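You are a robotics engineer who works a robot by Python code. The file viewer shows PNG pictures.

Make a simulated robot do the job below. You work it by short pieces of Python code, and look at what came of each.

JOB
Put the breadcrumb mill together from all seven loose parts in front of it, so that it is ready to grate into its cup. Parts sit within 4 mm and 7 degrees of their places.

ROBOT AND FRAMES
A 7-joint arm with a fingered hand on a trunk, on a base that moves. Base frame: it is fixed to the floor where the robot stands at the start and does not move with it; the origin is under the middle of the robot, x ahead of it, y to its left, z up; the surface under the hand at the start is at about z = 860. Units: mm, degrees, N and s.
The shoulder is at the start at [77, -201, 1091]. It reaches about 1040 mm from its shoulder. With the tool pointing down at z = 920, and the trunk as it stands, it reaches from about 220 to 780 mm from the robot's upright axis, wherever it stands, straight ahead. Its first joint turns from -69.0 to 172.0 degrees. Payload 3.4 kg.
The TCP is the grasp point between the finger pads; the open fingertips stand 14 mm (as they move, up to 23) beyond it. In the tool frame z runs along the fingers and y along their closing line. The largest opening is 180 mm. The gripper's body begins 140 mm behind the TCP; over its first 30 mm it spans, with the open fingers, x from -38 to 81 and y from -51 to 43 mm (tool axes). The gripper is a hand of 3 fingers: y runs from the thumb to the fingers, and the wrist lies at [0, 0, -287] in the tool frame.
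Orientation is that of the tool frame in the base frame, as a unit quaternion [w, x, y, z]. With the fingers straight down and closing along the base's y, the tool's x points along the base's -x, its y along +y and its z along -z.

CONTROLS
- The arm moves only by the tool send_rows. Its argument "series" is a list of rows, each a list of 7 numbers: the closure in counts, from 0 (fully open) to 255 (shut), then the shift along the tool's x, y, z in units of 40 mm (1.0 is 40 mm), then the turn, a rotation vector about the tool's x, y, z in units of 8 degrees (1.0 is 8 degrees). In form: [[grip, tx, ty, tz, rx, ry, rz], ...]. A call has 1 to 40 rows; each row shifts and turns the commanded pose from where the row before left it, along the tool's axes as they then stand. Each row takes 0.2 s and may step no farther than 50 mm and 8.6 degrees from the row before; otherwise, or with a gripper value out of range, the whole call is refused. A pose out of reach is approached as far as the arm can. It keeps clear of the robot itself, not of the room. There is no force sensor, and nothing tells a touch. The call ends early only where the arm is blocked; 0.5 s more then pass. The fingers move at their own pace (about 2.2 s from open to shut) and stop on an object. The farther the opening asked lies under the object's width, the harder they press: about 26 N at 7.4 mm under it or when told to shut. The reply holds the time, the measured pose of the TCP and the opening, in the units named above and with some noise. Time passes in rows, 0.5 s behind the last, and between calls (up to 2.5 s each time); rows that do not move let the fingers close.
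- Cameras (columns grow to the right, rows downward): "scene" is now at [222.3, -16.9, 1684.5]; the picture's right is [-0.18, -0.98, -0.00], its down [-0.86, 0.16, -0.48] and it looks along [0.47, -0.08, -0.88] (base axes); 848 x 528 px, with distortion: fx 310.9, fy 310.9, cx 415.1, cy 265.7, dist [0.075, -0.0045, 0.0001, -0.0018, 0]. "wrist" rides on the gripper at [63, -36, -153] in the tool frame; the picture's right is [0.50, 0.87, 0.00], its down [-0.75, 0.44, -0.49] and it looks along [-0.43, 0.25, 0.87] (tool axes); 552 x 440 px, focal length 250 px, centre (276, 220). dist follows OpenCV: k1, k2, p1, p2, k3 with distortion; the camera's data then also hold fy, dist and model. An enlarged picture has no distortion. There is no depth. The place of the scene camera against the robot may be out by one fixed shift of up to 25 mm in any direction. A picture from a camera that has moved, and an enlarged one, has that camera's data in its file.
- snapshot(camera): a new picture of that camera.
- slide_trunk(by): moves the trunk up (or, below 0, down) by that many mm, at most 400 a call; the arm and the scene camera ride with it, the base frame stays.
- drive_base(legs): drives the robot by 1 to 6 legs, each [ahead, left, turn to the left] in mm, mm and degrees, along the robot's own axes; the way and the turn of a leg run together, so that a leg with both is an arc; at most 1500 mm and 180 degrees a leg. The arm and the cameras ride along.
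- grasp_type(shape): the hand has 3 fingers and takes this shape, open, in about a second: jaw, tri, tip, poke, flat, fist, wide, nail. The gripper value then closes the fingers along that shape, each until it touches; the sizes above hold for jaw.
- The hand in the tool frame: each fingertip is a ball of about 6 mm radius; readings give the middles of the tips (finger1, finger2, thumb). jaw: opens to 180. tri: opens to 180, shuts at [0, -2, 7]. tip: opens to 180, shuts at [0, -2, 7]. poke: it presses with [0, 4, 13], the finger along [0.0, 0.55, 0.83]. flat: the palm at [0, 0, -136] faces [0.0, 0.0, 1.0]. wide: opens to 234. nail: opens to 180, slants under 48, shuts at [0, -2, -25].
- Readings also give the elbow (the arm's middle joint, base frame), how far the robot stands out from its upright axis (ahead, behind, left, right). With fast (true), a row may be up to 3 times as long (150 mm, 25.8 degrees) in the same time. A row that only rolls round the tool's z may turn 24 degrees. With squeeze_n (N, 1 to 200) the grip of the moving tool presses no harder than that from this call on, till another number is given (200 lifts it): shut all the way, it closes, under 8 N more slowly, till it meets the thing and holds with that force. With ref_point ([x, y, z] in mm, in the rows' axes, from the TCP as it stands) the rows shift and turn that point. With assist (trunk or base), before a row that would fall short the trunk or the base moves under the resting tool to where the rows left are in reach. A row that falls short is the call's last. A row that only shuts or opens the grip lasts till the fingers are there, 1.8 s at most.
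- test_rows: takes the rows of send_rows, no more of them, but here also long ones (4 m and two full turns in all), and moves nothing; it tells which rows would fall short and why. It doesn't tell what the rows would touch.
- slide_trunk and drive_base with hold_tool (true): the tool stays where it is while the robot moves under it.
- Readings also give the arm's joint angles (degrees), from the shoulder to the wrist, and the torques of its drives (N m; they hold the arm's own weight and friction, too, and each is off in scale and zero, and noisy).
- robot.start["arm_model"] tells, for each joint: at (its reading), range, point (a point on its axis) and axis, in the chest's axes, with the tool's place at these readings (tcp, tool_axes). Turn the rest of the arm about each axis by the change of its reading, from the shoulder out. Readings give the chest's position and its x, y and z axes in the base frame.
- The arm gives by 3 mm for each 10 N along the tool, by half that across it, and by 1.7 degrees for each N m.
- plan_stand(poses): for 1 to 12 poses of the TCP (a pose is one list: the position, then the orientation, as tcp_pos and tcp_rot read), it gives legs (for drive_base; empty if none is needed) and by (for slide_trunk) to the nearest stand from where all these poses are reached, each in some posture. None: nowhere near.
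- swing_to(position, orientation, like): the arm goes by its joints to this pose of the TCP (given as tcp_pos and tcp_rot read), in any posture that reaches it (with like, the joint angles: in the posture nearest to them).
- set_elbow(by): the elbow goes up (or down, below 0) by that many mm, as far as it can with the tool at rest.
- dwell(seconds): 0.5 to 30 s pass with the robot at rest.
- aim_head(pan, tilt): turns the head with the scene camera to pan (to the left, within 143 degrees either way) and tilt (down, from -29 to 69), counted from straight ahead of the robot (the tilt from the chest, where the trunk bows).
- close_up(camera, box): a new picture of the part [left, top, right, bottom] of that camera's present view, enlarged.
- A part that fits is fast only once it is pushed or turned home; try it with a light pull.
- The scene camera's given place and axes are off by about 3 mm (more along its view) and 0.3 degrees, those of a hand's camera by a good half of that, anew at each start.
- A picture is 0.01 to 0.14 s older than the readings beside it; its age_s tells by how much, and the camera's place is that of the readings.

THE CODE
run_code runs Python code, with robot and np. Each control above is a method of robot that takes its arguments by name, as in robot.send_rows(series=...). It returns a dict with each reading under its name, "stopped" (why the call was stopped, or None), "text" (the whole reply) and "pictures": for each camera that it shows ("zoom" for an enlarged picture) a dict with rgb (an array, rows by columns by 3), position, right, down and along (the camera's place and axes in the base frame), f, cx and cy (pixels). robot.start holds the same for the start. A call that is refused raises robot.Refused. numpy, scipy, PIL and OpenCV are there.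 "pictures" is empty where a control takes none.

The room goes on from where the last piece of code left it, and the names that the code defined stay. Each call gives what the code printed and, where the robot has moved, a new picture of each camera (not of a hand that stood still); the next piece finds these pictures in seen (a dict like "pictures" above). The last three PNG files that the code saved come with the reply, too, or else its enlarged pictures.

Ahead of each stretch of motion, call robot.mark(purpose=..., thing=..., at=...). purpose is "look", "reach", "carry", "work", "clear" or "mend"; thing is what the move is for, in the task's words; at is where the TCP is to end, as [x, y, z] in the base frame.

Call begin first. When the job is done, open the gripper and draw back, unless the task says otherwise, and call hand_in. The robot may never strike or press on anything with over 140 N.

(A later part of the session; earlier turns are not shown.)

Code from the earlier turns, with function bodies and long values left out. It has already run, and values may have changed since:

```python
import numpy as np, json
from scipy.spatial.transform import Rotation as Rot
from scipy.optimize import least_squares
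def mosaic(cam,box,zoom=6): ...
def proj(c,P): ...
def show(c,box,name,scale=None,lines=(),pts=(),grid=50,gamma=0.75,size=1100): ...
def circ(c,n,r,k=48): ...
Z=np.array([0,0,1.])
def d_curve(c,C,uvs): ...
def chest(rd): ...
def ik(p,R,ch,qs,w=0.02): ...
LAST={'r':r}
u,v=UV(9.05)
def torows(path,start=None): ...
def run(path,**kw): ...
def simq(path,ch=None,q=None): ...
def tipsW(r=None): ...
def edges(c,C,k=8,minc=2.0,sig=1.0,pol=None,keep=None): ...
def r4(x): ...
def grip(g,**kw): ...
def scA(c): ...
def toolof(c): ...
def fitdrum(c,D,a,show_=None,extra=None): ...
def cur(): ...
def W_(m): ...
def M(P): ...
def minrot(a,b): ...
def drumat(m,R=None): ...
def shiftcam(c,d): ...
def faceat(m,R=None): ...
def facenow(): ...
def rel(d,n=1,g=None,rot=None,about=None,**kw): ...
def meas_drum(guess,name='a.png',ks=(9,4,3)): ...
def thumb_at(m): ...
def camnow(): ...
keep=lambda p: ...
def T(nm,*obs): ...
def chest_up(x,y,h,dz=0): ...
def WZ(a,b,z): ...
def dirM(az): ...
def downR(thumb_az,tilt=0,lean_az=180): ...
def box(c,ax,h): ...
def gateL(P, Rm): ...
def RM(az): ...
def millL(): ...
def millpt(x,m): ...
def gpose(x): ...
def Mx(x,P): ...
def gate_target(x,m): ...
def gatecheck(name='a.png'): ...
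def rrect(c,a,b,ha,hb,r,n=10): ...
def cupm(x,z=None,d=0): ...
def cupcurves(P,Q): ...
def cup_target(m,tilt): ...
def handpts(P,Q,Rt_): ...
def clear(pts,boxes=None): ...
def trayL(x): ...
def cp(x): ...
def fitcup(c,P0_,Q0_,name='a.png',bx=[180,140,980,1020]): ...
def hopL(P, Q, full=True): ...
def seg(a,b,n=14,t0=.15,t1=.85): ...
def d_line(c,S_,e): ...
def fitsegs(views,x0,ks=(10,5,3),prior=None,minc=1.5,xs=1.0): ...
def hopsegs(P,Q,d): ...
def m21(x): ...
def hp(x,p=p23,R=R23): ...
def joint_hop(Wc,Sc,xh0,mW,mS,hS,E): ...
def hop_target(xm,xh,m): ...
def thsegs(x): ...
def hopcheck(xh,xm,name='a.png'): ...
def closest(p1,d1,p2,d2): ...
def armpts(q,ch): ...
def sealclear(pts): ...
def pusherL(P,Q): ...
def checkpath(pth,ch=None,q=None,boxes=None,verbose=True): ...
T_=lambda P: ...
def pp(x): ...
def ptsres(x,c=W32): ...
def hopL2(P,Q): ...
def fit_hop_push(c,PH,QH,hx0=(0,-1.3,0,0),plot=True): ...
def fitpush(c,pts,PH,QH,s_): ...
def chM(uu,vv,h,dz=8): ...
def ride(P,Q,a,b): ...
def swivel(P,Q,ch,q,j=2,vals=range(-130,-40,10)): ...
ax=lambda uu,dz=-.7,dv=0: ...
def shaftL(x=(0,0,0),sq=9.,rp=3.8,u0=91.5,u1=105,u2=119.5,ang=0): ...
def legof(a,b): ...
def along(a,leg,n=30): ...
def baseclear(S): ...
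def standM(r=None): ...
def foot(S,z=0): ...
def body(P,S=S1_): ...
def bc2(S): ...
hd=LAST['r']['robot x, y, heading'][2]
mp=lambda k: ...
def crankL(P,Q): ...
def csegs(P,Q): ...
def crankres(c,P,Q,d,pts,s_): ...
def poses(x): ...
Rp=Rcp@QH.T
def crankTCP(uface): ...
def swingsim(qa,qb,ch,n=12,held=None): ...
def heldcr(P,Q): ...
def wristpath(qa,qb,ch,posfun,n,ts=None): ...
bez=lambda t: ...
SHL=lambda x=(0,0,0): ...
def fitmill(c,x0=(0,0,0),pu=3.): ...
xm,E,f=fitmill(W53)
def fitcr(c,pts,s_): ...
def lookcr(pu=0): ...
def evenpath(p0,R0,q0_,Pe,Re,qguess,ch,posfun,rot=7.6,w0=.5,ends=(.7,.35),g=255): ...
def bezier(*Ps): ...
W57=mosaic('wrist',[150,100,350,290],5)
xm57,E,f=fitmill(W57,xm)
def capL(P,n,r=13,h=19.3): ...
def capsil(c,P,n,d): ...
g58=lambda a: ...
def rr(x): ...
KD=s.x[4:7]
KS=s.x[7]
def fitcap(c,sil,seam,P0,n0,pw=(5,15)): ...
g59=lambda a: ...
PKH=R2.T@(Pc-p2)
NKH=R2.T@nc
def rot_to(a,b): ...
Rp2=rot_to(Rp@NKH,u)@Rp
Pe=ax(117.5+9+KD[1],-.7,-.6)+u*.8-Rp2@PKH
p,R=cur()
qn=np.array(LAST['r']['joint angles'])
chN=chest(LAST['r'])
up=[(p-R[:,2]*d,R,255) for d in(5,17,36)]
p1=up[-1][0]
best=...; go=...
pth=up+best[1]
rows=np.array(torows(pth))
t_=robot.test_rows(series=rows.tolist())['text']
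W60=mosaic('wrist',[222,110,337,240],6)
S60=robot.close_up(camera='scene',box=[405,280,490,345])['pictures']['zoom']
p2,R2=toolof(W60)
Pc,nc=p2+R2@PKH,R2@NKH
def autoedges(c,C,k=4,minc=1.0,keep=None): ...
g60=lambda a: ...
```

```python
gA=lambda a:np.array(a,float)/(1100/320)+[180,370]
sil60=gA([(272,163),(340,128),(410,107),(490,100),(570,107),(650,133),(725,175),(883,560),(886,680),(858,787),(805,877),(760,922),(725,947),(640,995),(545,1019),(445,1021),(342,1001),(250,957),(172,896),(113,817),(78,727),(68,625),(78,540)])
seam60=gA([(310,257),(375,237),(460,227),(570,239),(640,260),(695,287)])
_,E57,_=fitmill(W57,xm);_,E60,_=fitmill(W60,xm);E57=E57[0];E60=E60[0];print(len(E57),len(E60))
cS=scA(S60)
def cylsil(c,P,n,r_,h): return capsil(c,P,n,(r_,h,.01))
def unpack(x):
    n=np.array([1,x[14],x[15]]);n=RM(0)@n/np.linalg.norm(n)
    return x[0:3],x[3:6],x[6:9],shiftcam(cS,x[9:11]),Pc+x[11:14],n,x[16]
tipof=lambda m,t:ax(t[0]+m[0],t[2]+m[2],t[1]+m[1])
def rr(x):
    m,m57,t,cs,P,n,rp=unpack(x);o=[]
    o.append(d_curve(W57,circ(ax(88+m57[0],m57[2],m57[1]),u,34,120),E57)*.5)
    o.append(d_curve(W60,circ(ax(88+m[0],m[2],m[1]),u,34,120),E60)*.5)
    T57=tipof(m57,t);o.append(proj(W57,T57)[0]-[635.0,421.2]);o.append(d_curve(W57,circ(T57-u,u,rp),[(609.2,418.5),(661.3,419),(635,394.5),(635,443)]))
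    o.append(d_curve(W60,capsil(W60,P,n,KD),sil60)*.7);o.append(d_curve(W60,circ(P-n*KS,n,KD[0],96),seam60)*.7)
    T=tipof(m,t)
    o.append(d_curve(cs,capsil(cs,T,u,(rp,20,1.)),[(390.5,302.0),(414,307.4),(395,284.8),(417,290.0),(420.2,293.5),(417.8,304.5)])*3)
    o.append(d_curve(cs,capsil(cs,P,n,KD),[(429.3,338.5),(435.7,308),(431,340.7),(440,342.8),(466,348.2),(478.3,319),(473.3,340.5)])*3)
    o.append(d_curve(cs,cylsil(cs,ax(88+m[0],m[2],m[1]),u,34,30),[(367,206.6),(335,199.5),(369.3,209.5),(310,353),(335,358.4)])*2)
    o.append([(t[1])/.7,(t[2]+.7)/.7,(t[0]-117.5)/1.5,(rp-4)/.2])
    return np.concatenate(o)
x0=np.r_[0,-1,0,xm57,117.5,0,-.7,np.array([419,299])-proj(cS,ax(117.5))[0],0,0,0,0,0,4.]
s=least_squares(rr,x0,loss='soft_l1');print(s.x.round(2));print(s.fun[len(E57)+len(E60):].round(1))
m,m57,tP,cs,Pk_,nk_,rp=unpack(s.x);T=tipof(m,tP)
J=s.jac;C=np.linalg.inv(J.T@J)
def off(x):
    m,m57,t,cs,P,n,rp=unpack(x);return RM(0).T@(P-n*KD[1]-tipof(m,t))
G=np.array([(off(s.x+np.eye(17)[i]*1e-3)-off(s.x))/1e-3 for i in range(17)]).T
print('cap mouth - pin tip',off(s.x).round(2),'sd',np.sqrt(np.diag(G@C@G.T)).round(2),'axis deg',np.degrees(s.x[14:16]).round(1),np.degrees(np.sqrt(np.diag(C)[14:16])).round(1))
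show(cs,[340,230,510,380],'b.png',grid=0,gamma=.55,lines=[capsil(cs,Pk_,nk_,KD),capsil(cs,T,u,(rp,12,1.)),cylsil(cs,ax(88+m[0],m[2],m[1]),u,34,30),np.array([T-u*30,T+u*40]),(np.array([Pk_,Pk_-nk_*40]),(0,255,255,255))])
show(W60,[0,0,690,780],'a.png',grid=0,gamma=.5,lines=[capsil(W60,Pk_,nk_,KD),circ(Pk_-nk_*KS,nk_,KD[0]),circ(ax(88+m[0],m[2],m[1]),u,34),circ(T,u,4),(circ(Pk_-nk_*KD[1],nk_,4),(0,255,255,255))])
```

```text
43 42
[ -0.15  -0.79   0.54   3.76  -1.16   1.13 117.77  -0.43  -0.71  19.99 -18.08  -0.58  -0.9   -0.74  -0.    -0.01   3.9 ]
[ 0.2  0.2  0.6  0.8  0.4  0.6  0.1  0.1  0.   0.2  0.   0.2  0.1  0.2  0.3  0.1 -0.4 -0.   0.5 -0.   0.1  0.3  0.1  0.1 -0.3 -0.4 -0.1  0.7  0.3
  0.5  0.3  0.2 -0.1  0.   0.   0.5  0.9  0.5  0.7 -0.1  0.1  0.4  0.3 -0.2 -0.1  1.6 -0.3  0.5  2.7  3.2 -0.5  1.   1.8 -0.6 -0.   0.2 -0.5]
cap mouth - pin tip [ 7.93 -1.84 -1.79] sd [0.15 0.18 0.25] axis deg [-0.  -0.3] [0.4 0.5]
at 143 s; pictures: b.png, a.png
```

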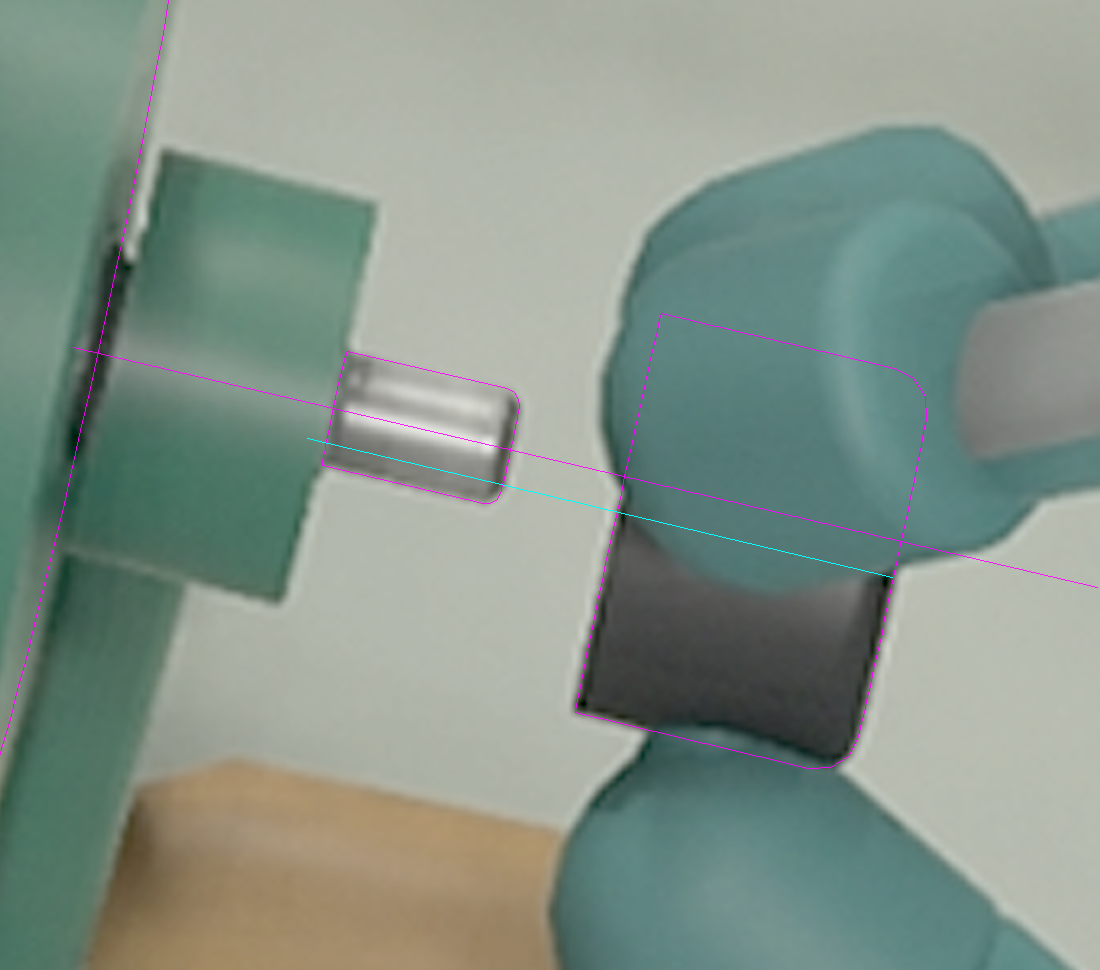

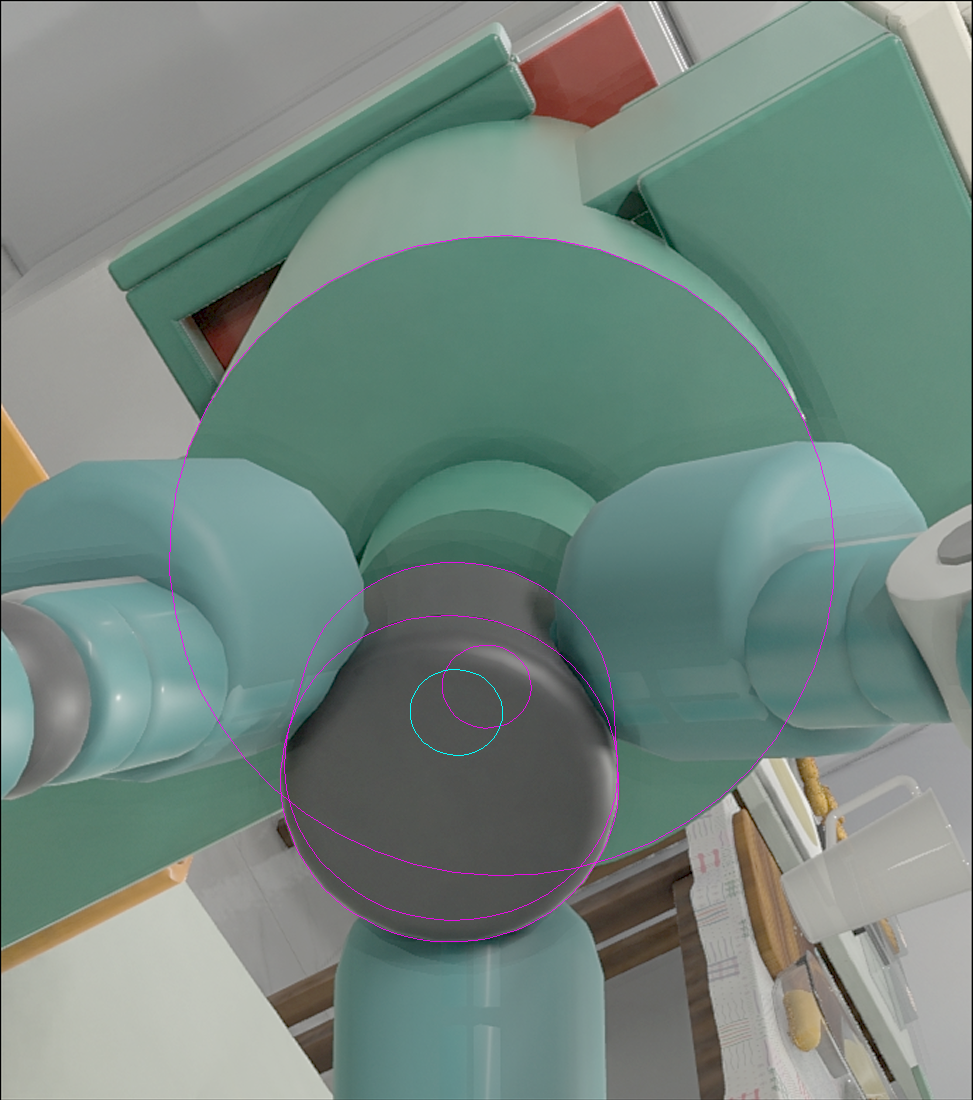

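```python
p2,R2=toolof(W60);PKH=R2.T@(Pk_-p2);NKH=R2.T@nk_;SSH=s.x[9:11].copy();M60=m.copy()
def lookcap(plot=True,tP=tP):
    W=mosaic('wrist',[222,110,337,240],6);S_=robot.close_up(camera='scene',box=[405,280,490,345])['pictures']['zoom'];S_['head']=hd
    p2,R2=toolof(W);P0,n0=p2+R2@PKH,R2@NKH;cS=scA(S_)
    m0,E,_=fitmill(W,M60,pu=1.);E=E[0]
    def unpack(x):
        n=n0+v*x[8]+Z*x[9];return x[:3],shiftcam(cS,x[3:5]),P0+x[5:8],n/np.linalg.norm(n)
    x=np.r_[m0,SSH,0,0,0,0,0.]
    def arc(c,C,n,r_,a0,a1,k):
        d=c['position']-C;d-=n*(d@n);d/=np.linalg.norm(d);e=np.cross(n,d);t=np.radians(np.linspace(a0,a1,k));return C+r_*(np.outer(np.cos(t),d)+np.outer(np.sin(t),e))
    def sidept(c,C,n,r_,sg):
        e=np.cross(n,c['position']-C);e/=np.linalg.norm(e);e*=np.sign(e@v)*sg;return e*r_
    def ssegs(x):
        m,cs,P,n=unpack(x);B=ax(88+m[0],m[2],m[1]);ef=sidept(cs,B,u,34,1);ec=sidept(cs,P,n,1,-1)
        return [seg(B+ef-u*16,B+ef),seg(B-ef-u*30,B-ef-u*2),seg(B+ef,B+ef*.55,n=8),
                seg(P+ec*10.5,P+ec*1,n=8)],[seg(P-n*KD[1]+ec*13.4,P-n*KD[1]+ec*2,n=8),seg(P-n*KD[1]+ec*KD[0],P-n*(KD[1]-4.5)+ec*KD[0],n=5),seg(P-n*7+ec*KD[0],P-n*3+ec*KD[0],n=4)]
    for k in(7,4,3):
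        m,cs,P,n=unpack(x)
        sil=np.vstack([edges(W,arc(W,P-n*KD[1],n,KD[0],-30,30,10),k=k,minc=.6),edges(W,arc(W,P-n*2.2,n,KD[0]-.15,92,268,36),k=k,minc=.8)])
        A,B_=ssegs(x);EA=[edges(cs,a,k=k,minc=1.) for a in A];EB=[edges(cs,a,k=k,minc=3.) for a in B_]
        def rr(x):
            m,cs,P,n=unpack(x);o=[d_curve(W,circ(ax(88+m[0],m[2],m[1]),u,34,120),E)*.5,d_curve(W,capsil(W,P,n,KD),sil)*.6]
            bs=cylsil(cs,ax(88+m[0],m[2],m[1]),u,34,40);ks=capsil(cs,P,n,KD)
            o+=[d_curve(cs,bs,e) for e in EA[:3] if len(e)]+[d_curve(cs,ks,e)*1.5 for e in EA[3:]+EB if len(e)]
            return np.concatenate(o+[x[5:8]/2,x[8:]/.03])
        s=least_squares(rr,x,loss='cauchy');x=s.x
    m,cs,P,n=unpack(x);T=tipof(m,tP)
    print('mill',m.round(2),'cap in hand moved',(RM(0).T@x[5:8]).round(2),'res',np.median(np.abs(s.fun)).round(2))
    o=RM(0).T@(P-n*KD[1]-T);print('cap mouth - pin tip',o.round(2),'axis',np.degrees((RM(0).T@n)[1:]).round(1))
    if plot:
        show(cs,[330,220,500,370],'b.png',grid=0,gamma=.55,lines=[capsil(cs,P,n,KD),capsil(cs,T,u,(rp,12,1.)),cylsil(cs,ax(88+m[0],m[2],m[1]),u,34,30)])
        show(cs,[330,220,500,370],'c.png',grid=0,gamma=.55)
        show(W,[0,0,690,780],'a.png',grid=0,gamma=.5,lines=[capsil(W,P,n,KD),circ(ax(88+m[0],m[2],m[1]),u,34),circ(T,u,4),(circ(P-n*KD[1],n,4),(0,255,255,255))])
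    return dict(W=W,S=cs,m=m,P=P,n=n,o=o)
K0=lookcap(False)
p,R=cur()
robot.mark(purpose='work',thing='cap',at=[float(a) for a in p-u*20.5+v*1.8+Z*1.8])
r=run([(p-u*3+v*1.3+Z*1.3,R,255),(p-u*6.6+v*1.84+Z*1.79,R,255)])
K1=lookcap()
```

```text
mill [-0.63 -0.74  0.47] cap in hand moved [-0.78  0.29 -0.18] res 0.28
cap mouth - pin tip [ 7.63 -1.56 -1.77] axis [-0.1 -0.7]
2 rows; err pos(u,v,z) [-0.46  0.46  0.56] rot(u,v,z) [ 0.03 -0.07 -0.05]
t 143.5 tcp [657.4, 126.3, 1011.1] [0.69, 0.252, -0.667, -0.12] w 23.2 
 tips [[12.2, 6.8, 6.0], [-14.7, 8.0, 6.0], [-0.4, -17.1, 7.1]] 
 q [53.6, 58.2, -111.7, 80.8, 26.5, 61.1, 84.0] tau [21.93, 6.19, 7.15, 1.75, 0.03, 0.58, -0.06] 
 elbow [1111.6, -3.7, 1283.6] base [740.9, -402.5, 116.4] chest [747.3, -400.9, 1429.4] [-535.0, 8.0]
mill [-1.04 -0.31  1.55] cap in hand moved [-0.57 -0.2  -0.28] res 0.26
cap mouth - pin tip [ 1.2   0.05 -0.8 ] axis [-0.8 -0.1]
at 143 s; pictures: scene, wrist, b.png, c.png, a.png
```

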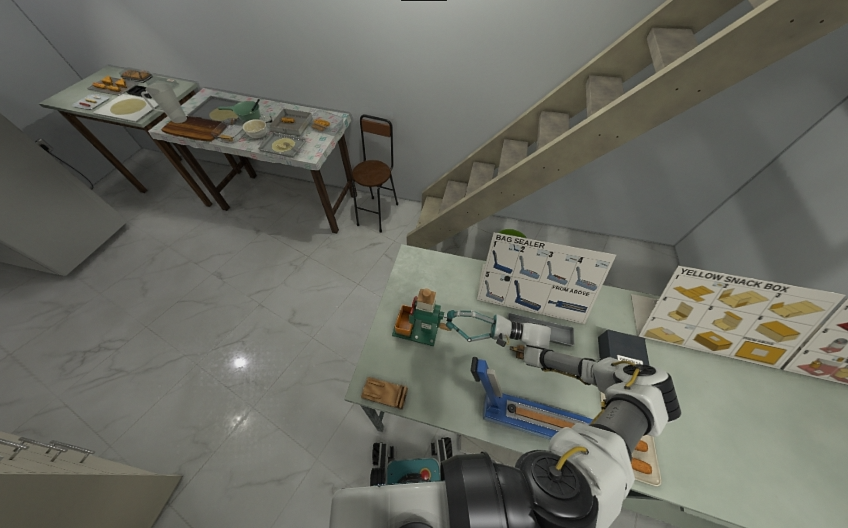

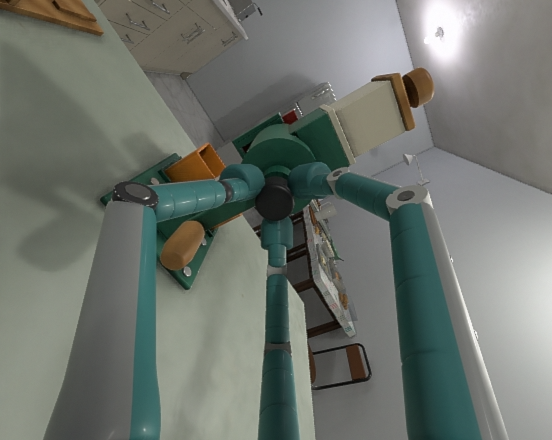

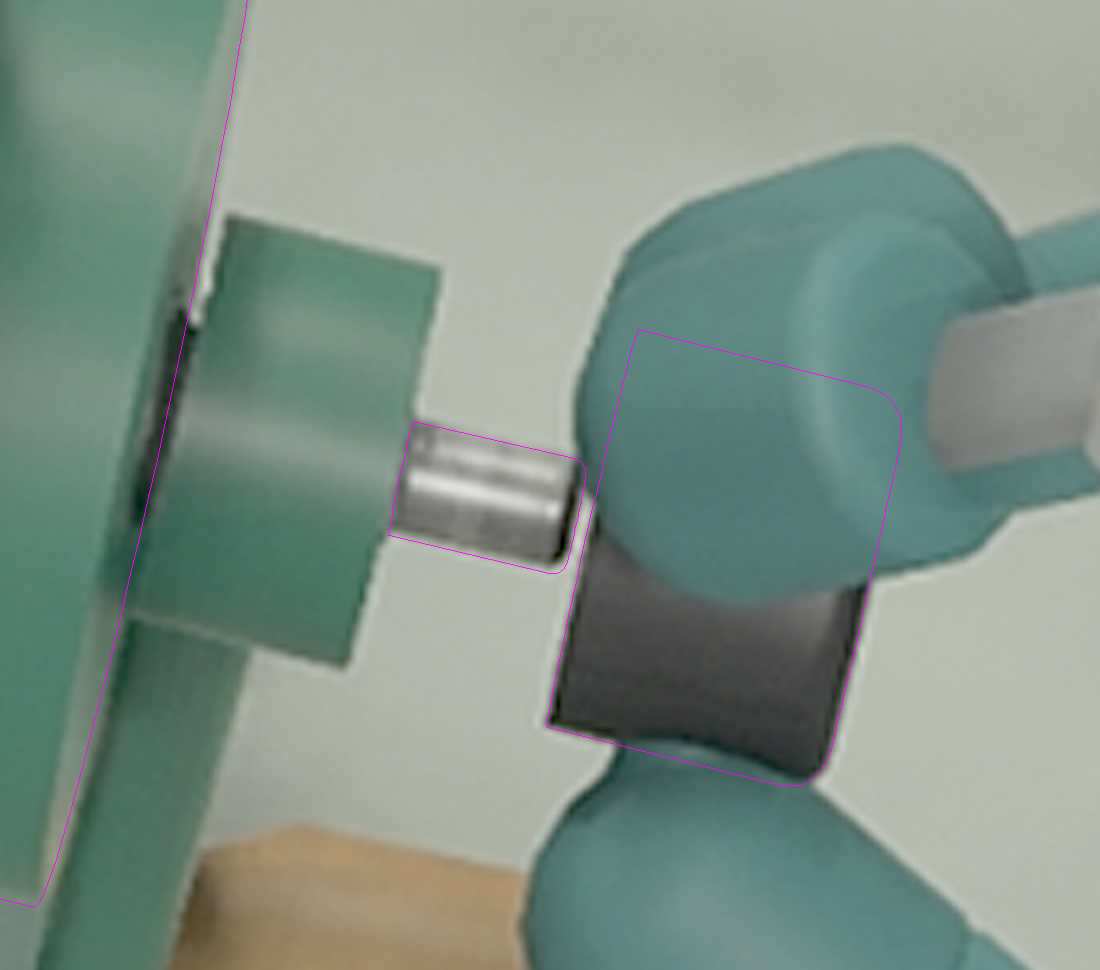

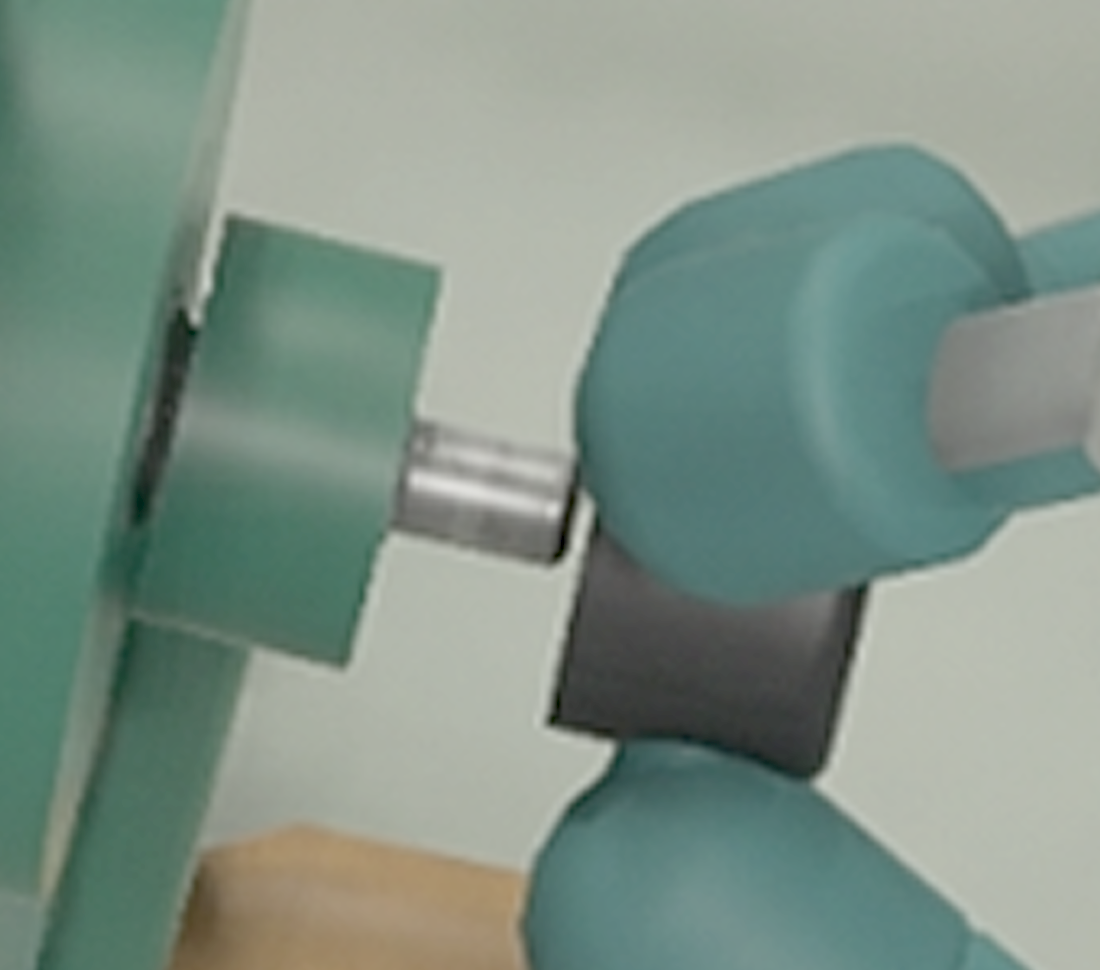

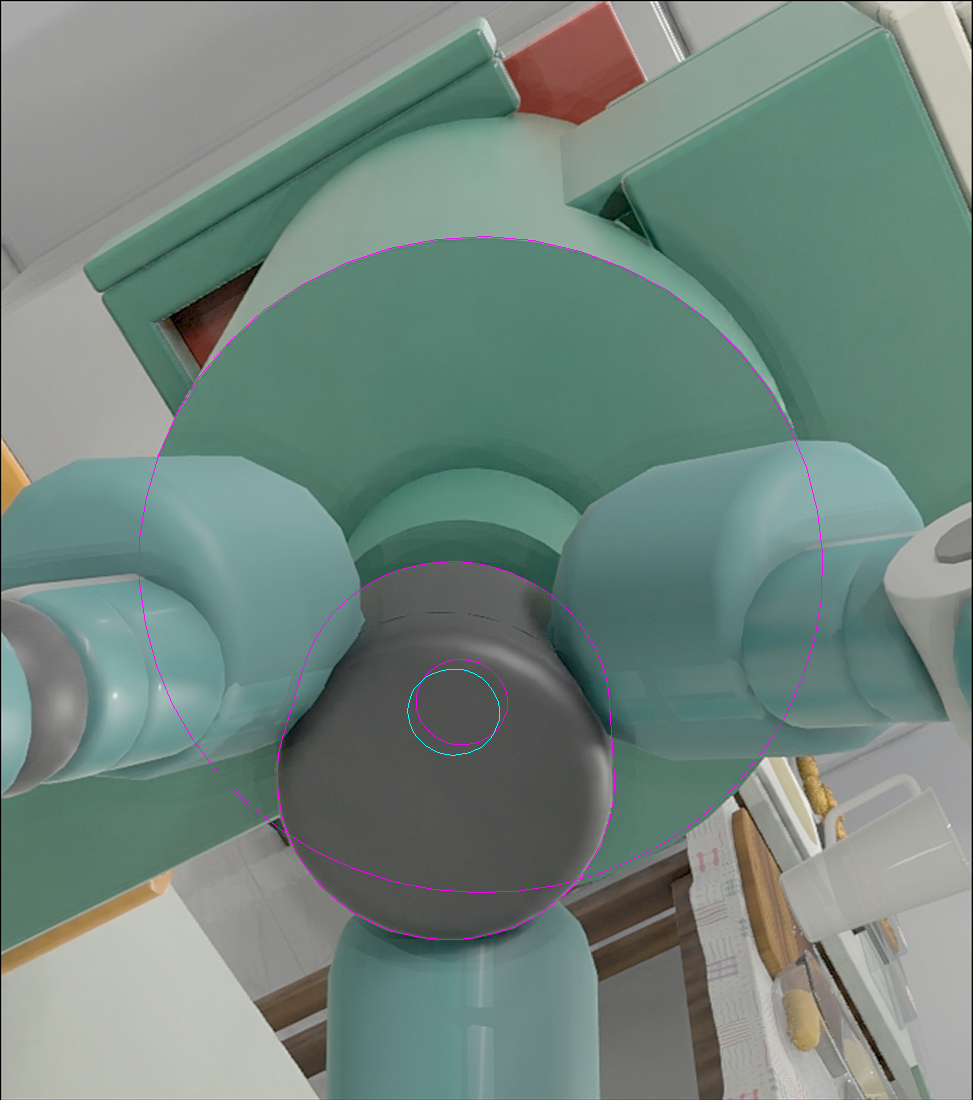

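```python
p,R=cur()
r=run([(p-u*du+v*.15+Z*.8,R,255) for du in(.3,2.2,4.3,6)])
K2=lookcap()
```

```text
4 rows; err pos(u,v,z) [ 1.93 -0.28  1.73] rot(u,v,z) [-0.03  0.02 -0.02]
t 144.7 tcp [652.1, 126.6, 1011.8] [0.69, 0.252, -0.667, -0.12] w 22.6 
 tips [[11.9, 6.8, 6.6], [-14.7, 8.0, 6.0], [-0.4, -17.1, 7.1]] 
 q [53.7, 58.0, -111.4, 81.2, 26.5, 60.5, 84.1] tau [23.02, 5.82, 6.88, 2.24, -0.02, 0.66, 0.02] 
 elbow [1109.8, -3.0, 1285.6] base [740.9, -402.5, 116.4] chest [747.2, -400.8, 1429.4] [-535.0, 8.0]
mill [-0.52 -1.17  2.7 ] cap in hand moved [-0.96 -0.24 -0.46] res 0.22
cap mouth - pin tip [-3.79  0.67  0.37] axis [-0.6  0. ]
at 145 s; pictures: scene, wrist, b.png, c.png, a.png
```

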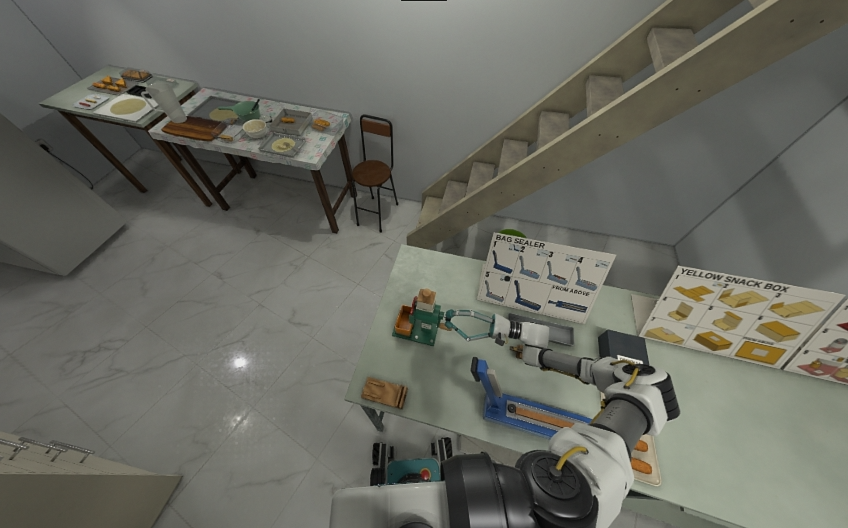

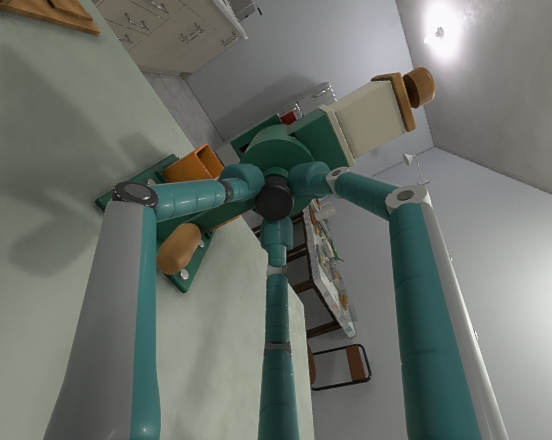

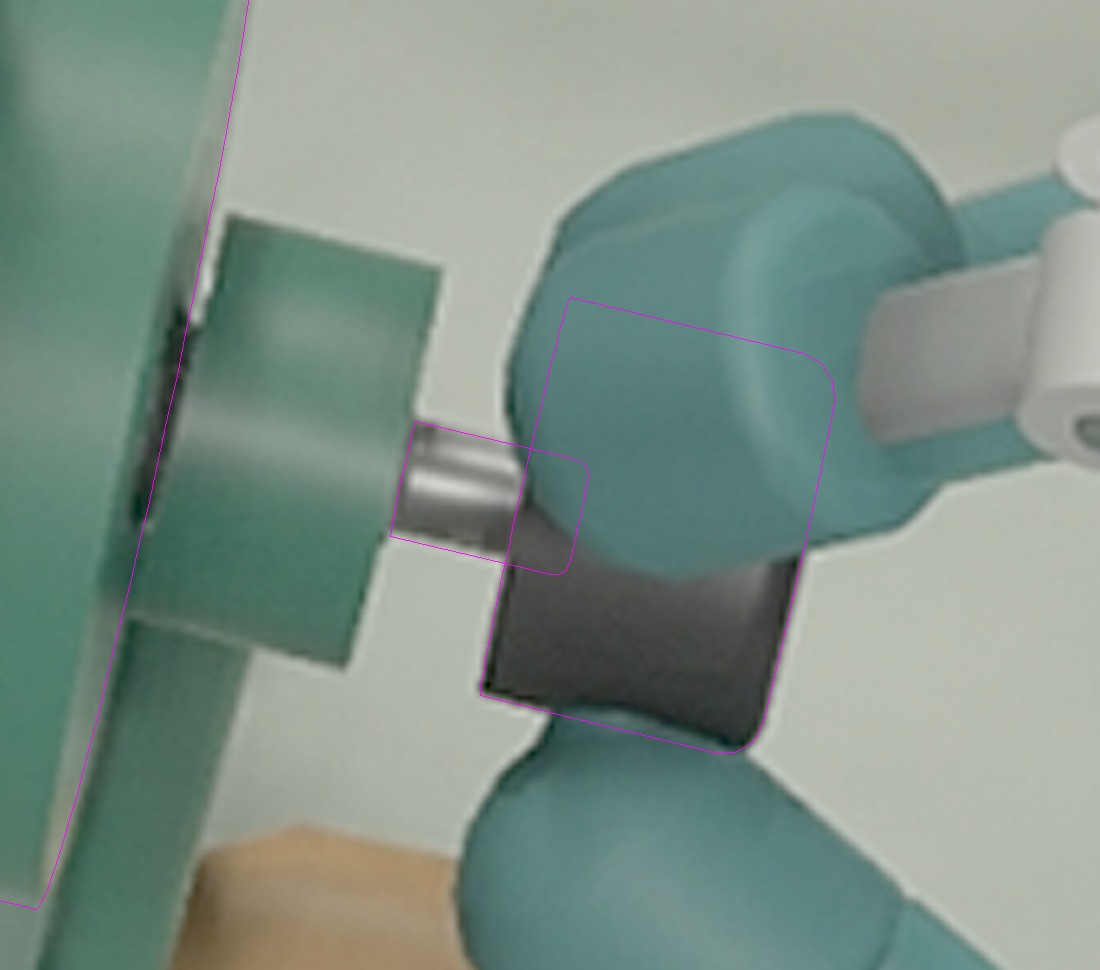

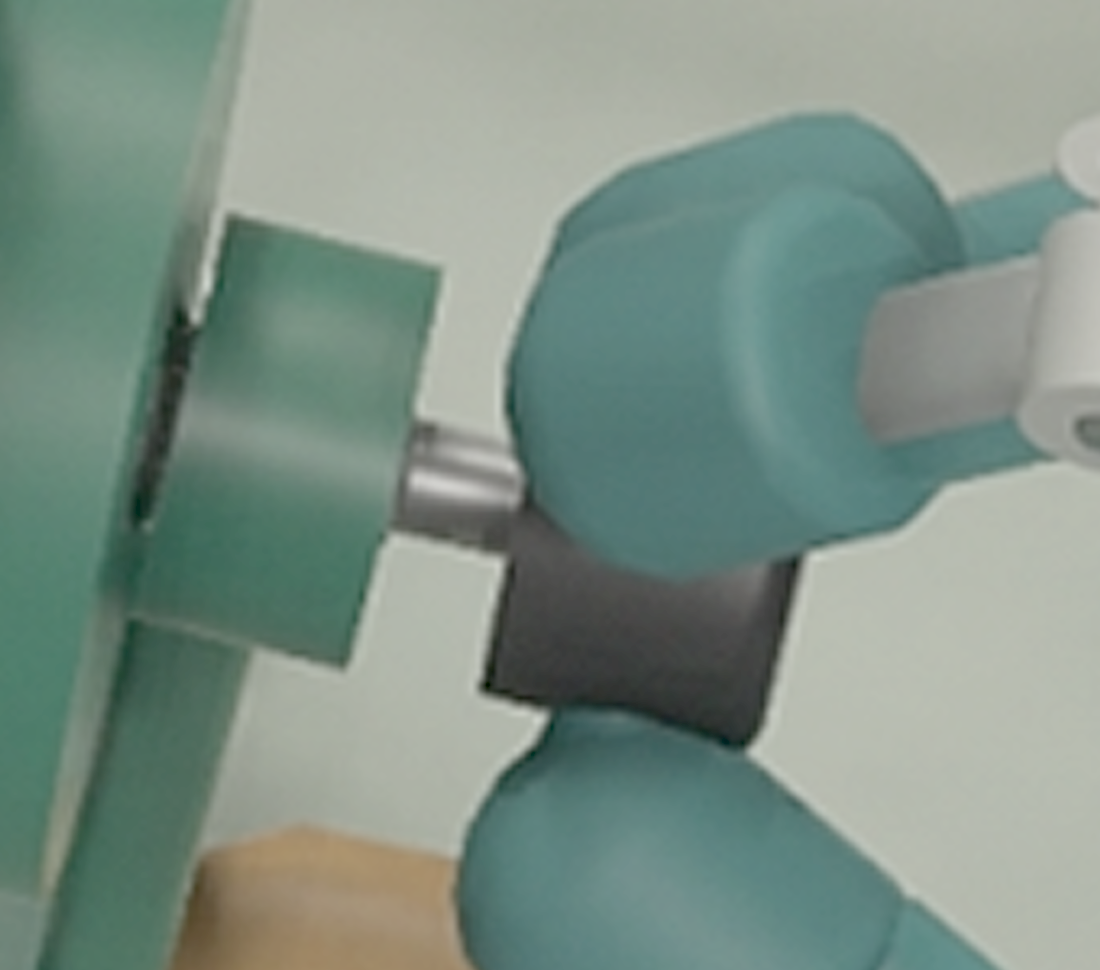

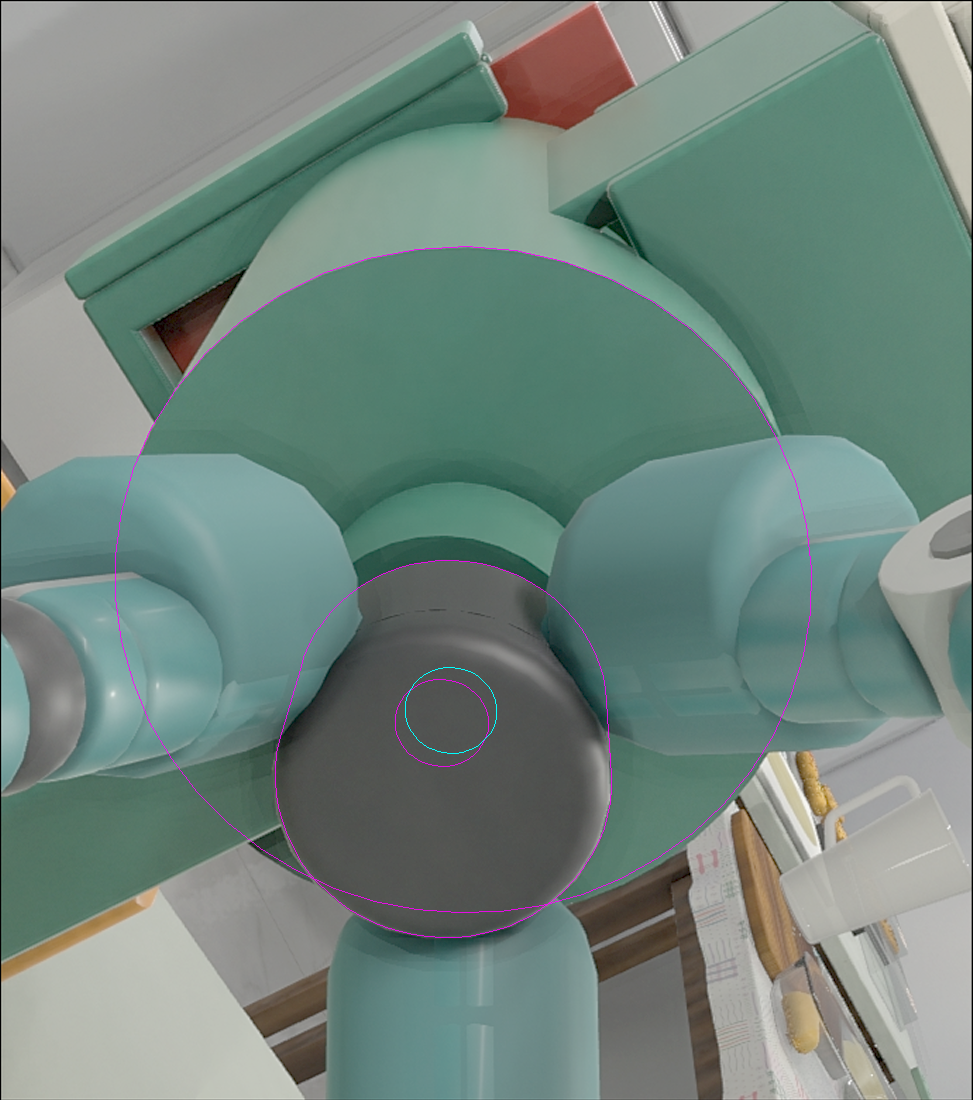

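```python
p,R=cur();p_before=p.copy()
r=run([(p-u*du-v*.4-Z*.2,R,255) for du in(2.5,5,7.5,9.5,11,12)])
K3=lookcap()
```

```text
6 rows; err pos(u,v,z) [ 1.66  1.38 -2.12] rot(u,v,z) [ 0.14 -0.06 -0.01]
t 145.9 tcp [641.5, 124.7, 1011.8] [0.691, 0.252, -0.667, -0.12] w 22.6 
 tips [[12.1, 4.8, 6.2], [-16.6, 8.1, 6.3], [-0.4, -17.1, 7.1]] 
 q [53.6, 57.2, -111.0, 81.4, 26.8, 59.4, 84.0] tau [21.52, 3.96, 7.2, 1.97, -0.06, 0.17, 0.01] 
 elbow [1103.1, -0.2, 1281.8] base [740.9, -402.5, 116.4] chest [748.1, -401.2, 1428.1] [-535.0, 8.0]
mill [-0.04 -0.23  0.97] cap in hand moved [ 0.14 -0.92 -0.71] res 0.28
cap mouth - pin tip [-13.5    0.28  -0.23] axis [-1.4 -0.7]
at 146 s; pictures: scene, wrist, b.png, c.png, a.png
```

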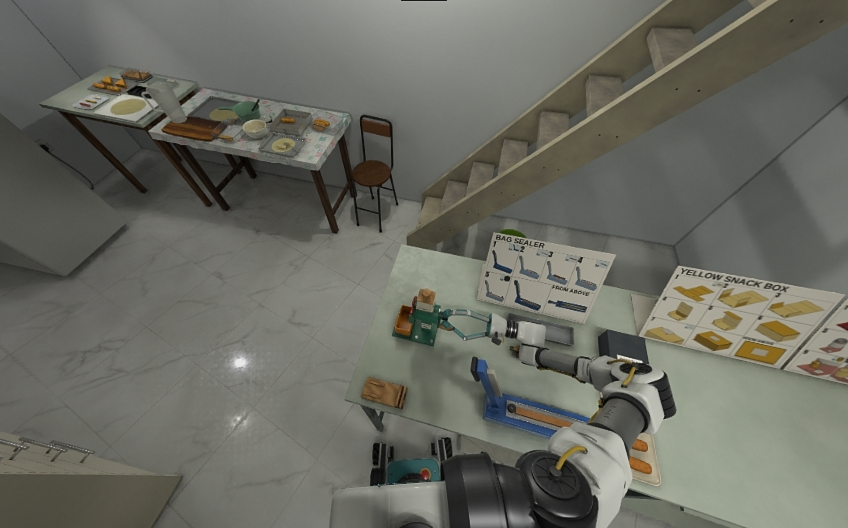

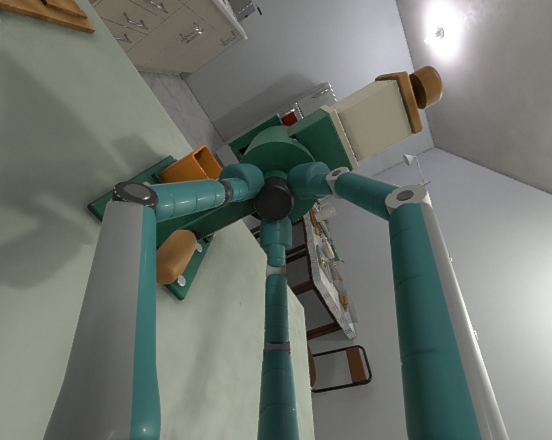

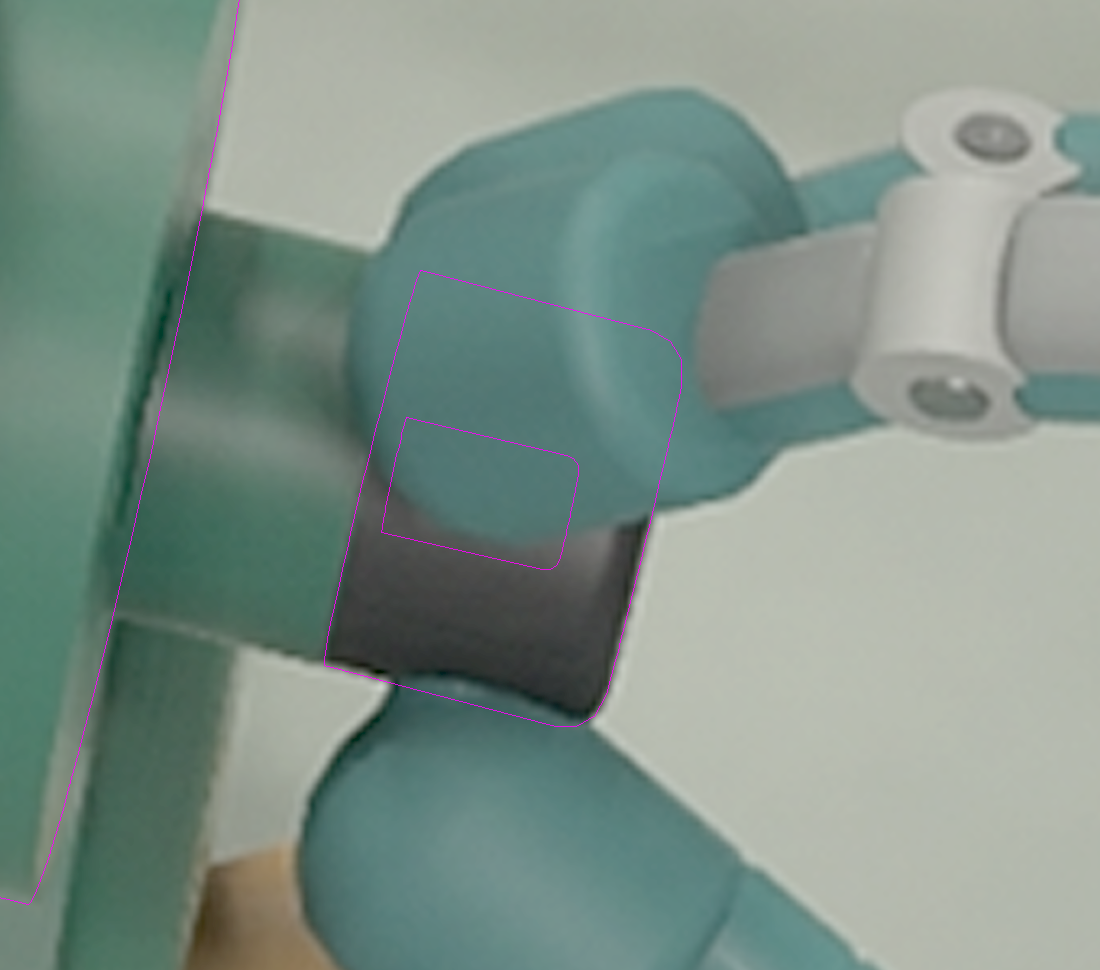

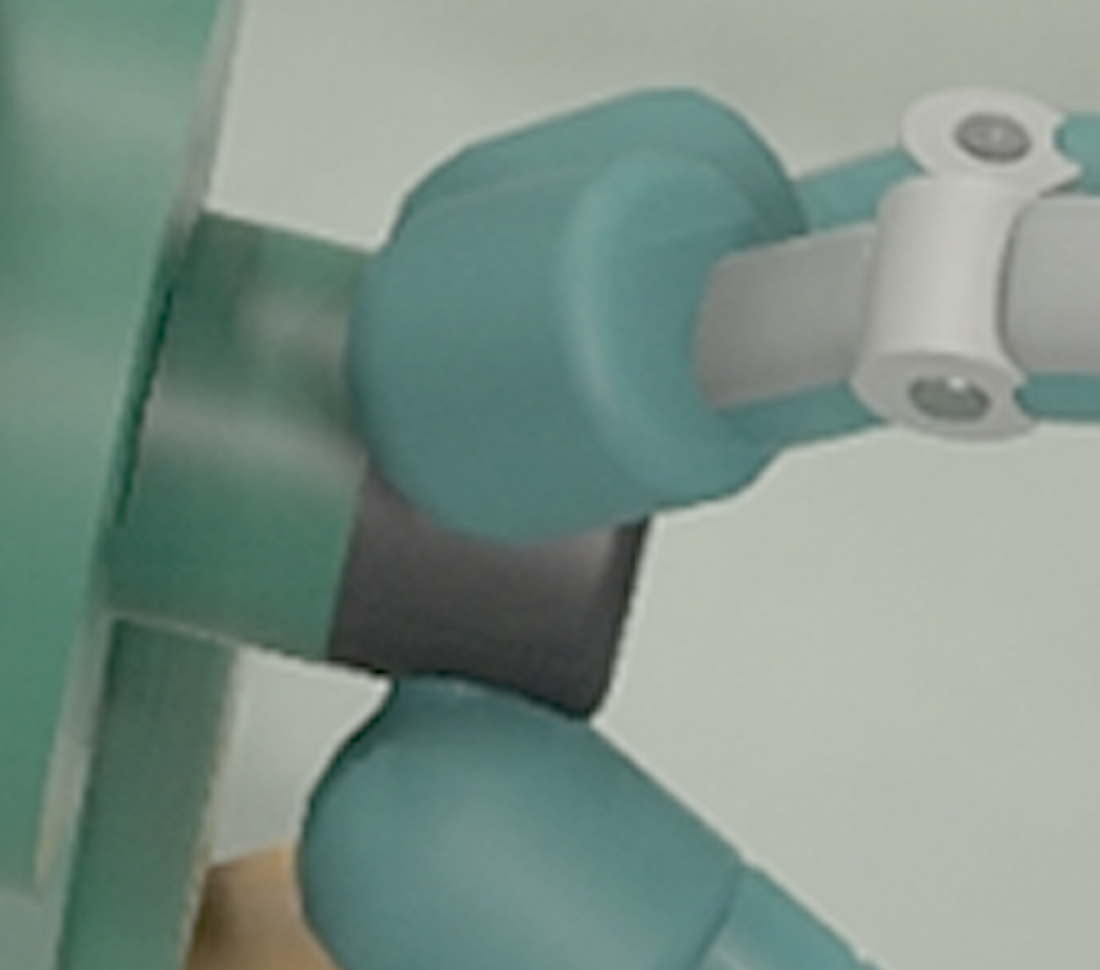

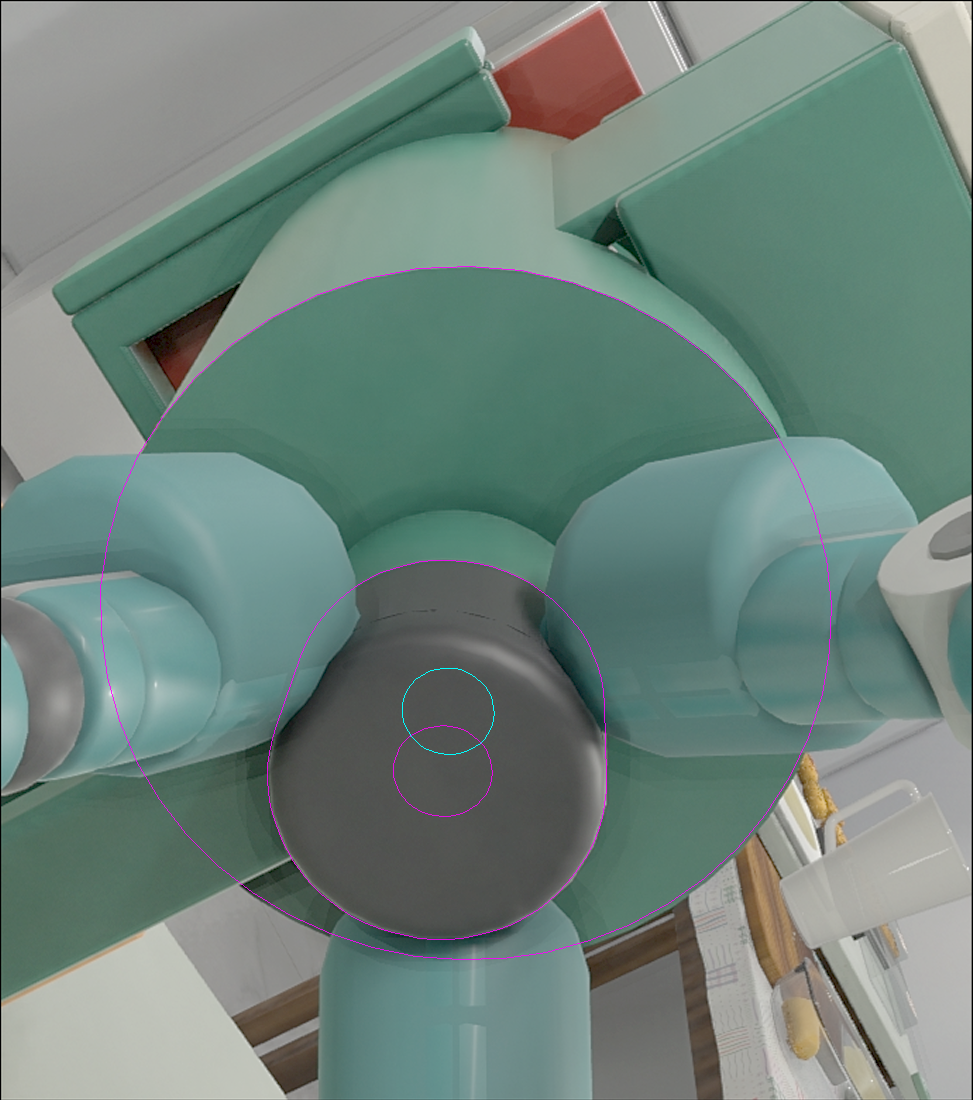

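```python
p,R=cur()
r=run([(p-u*du,R,255) for du in(1.5,3,4.2)])
K4=lookcap()
```

```text
3 rows; err pos(u,v,z) [ 3.13 -1.25  0.46] rot(u,v,z) [-0.12  0.07  0.04]
t 146.7 tcp [641.8, 126.0, 1012.1] [0.691, 0.252, -0.667, -0.12] w 23.3 
 tips [[12.7, 5.2, 5.3], [-15.2, 6.6, 5.9], [-0.4, -17.1, 7.1]] 
 q [53.6, 56.9, -110.9, 81.4, 26.8, 59.1, 84.0] tau [22.74, 1.05, 7.29, 3.73, -0.27, -0.09, -0.13] 
 elbow [1105.6, 0.6, 1279.9] base [741.1, -402.5, 116.4] chest [750.3, -401.6, 1428.6] [-535.0, 8.0]
mill [-0.43 -1.98  1.74] cap in hand moved [ 0.72 -1.22 -0.52] res 0.27
cap mouth - pin tip [-13.61   0.29  -0.33] axis [-0.8 -0.8]
at 147 s; pictures: scene, wrist, b.png, c.png, a.png
```

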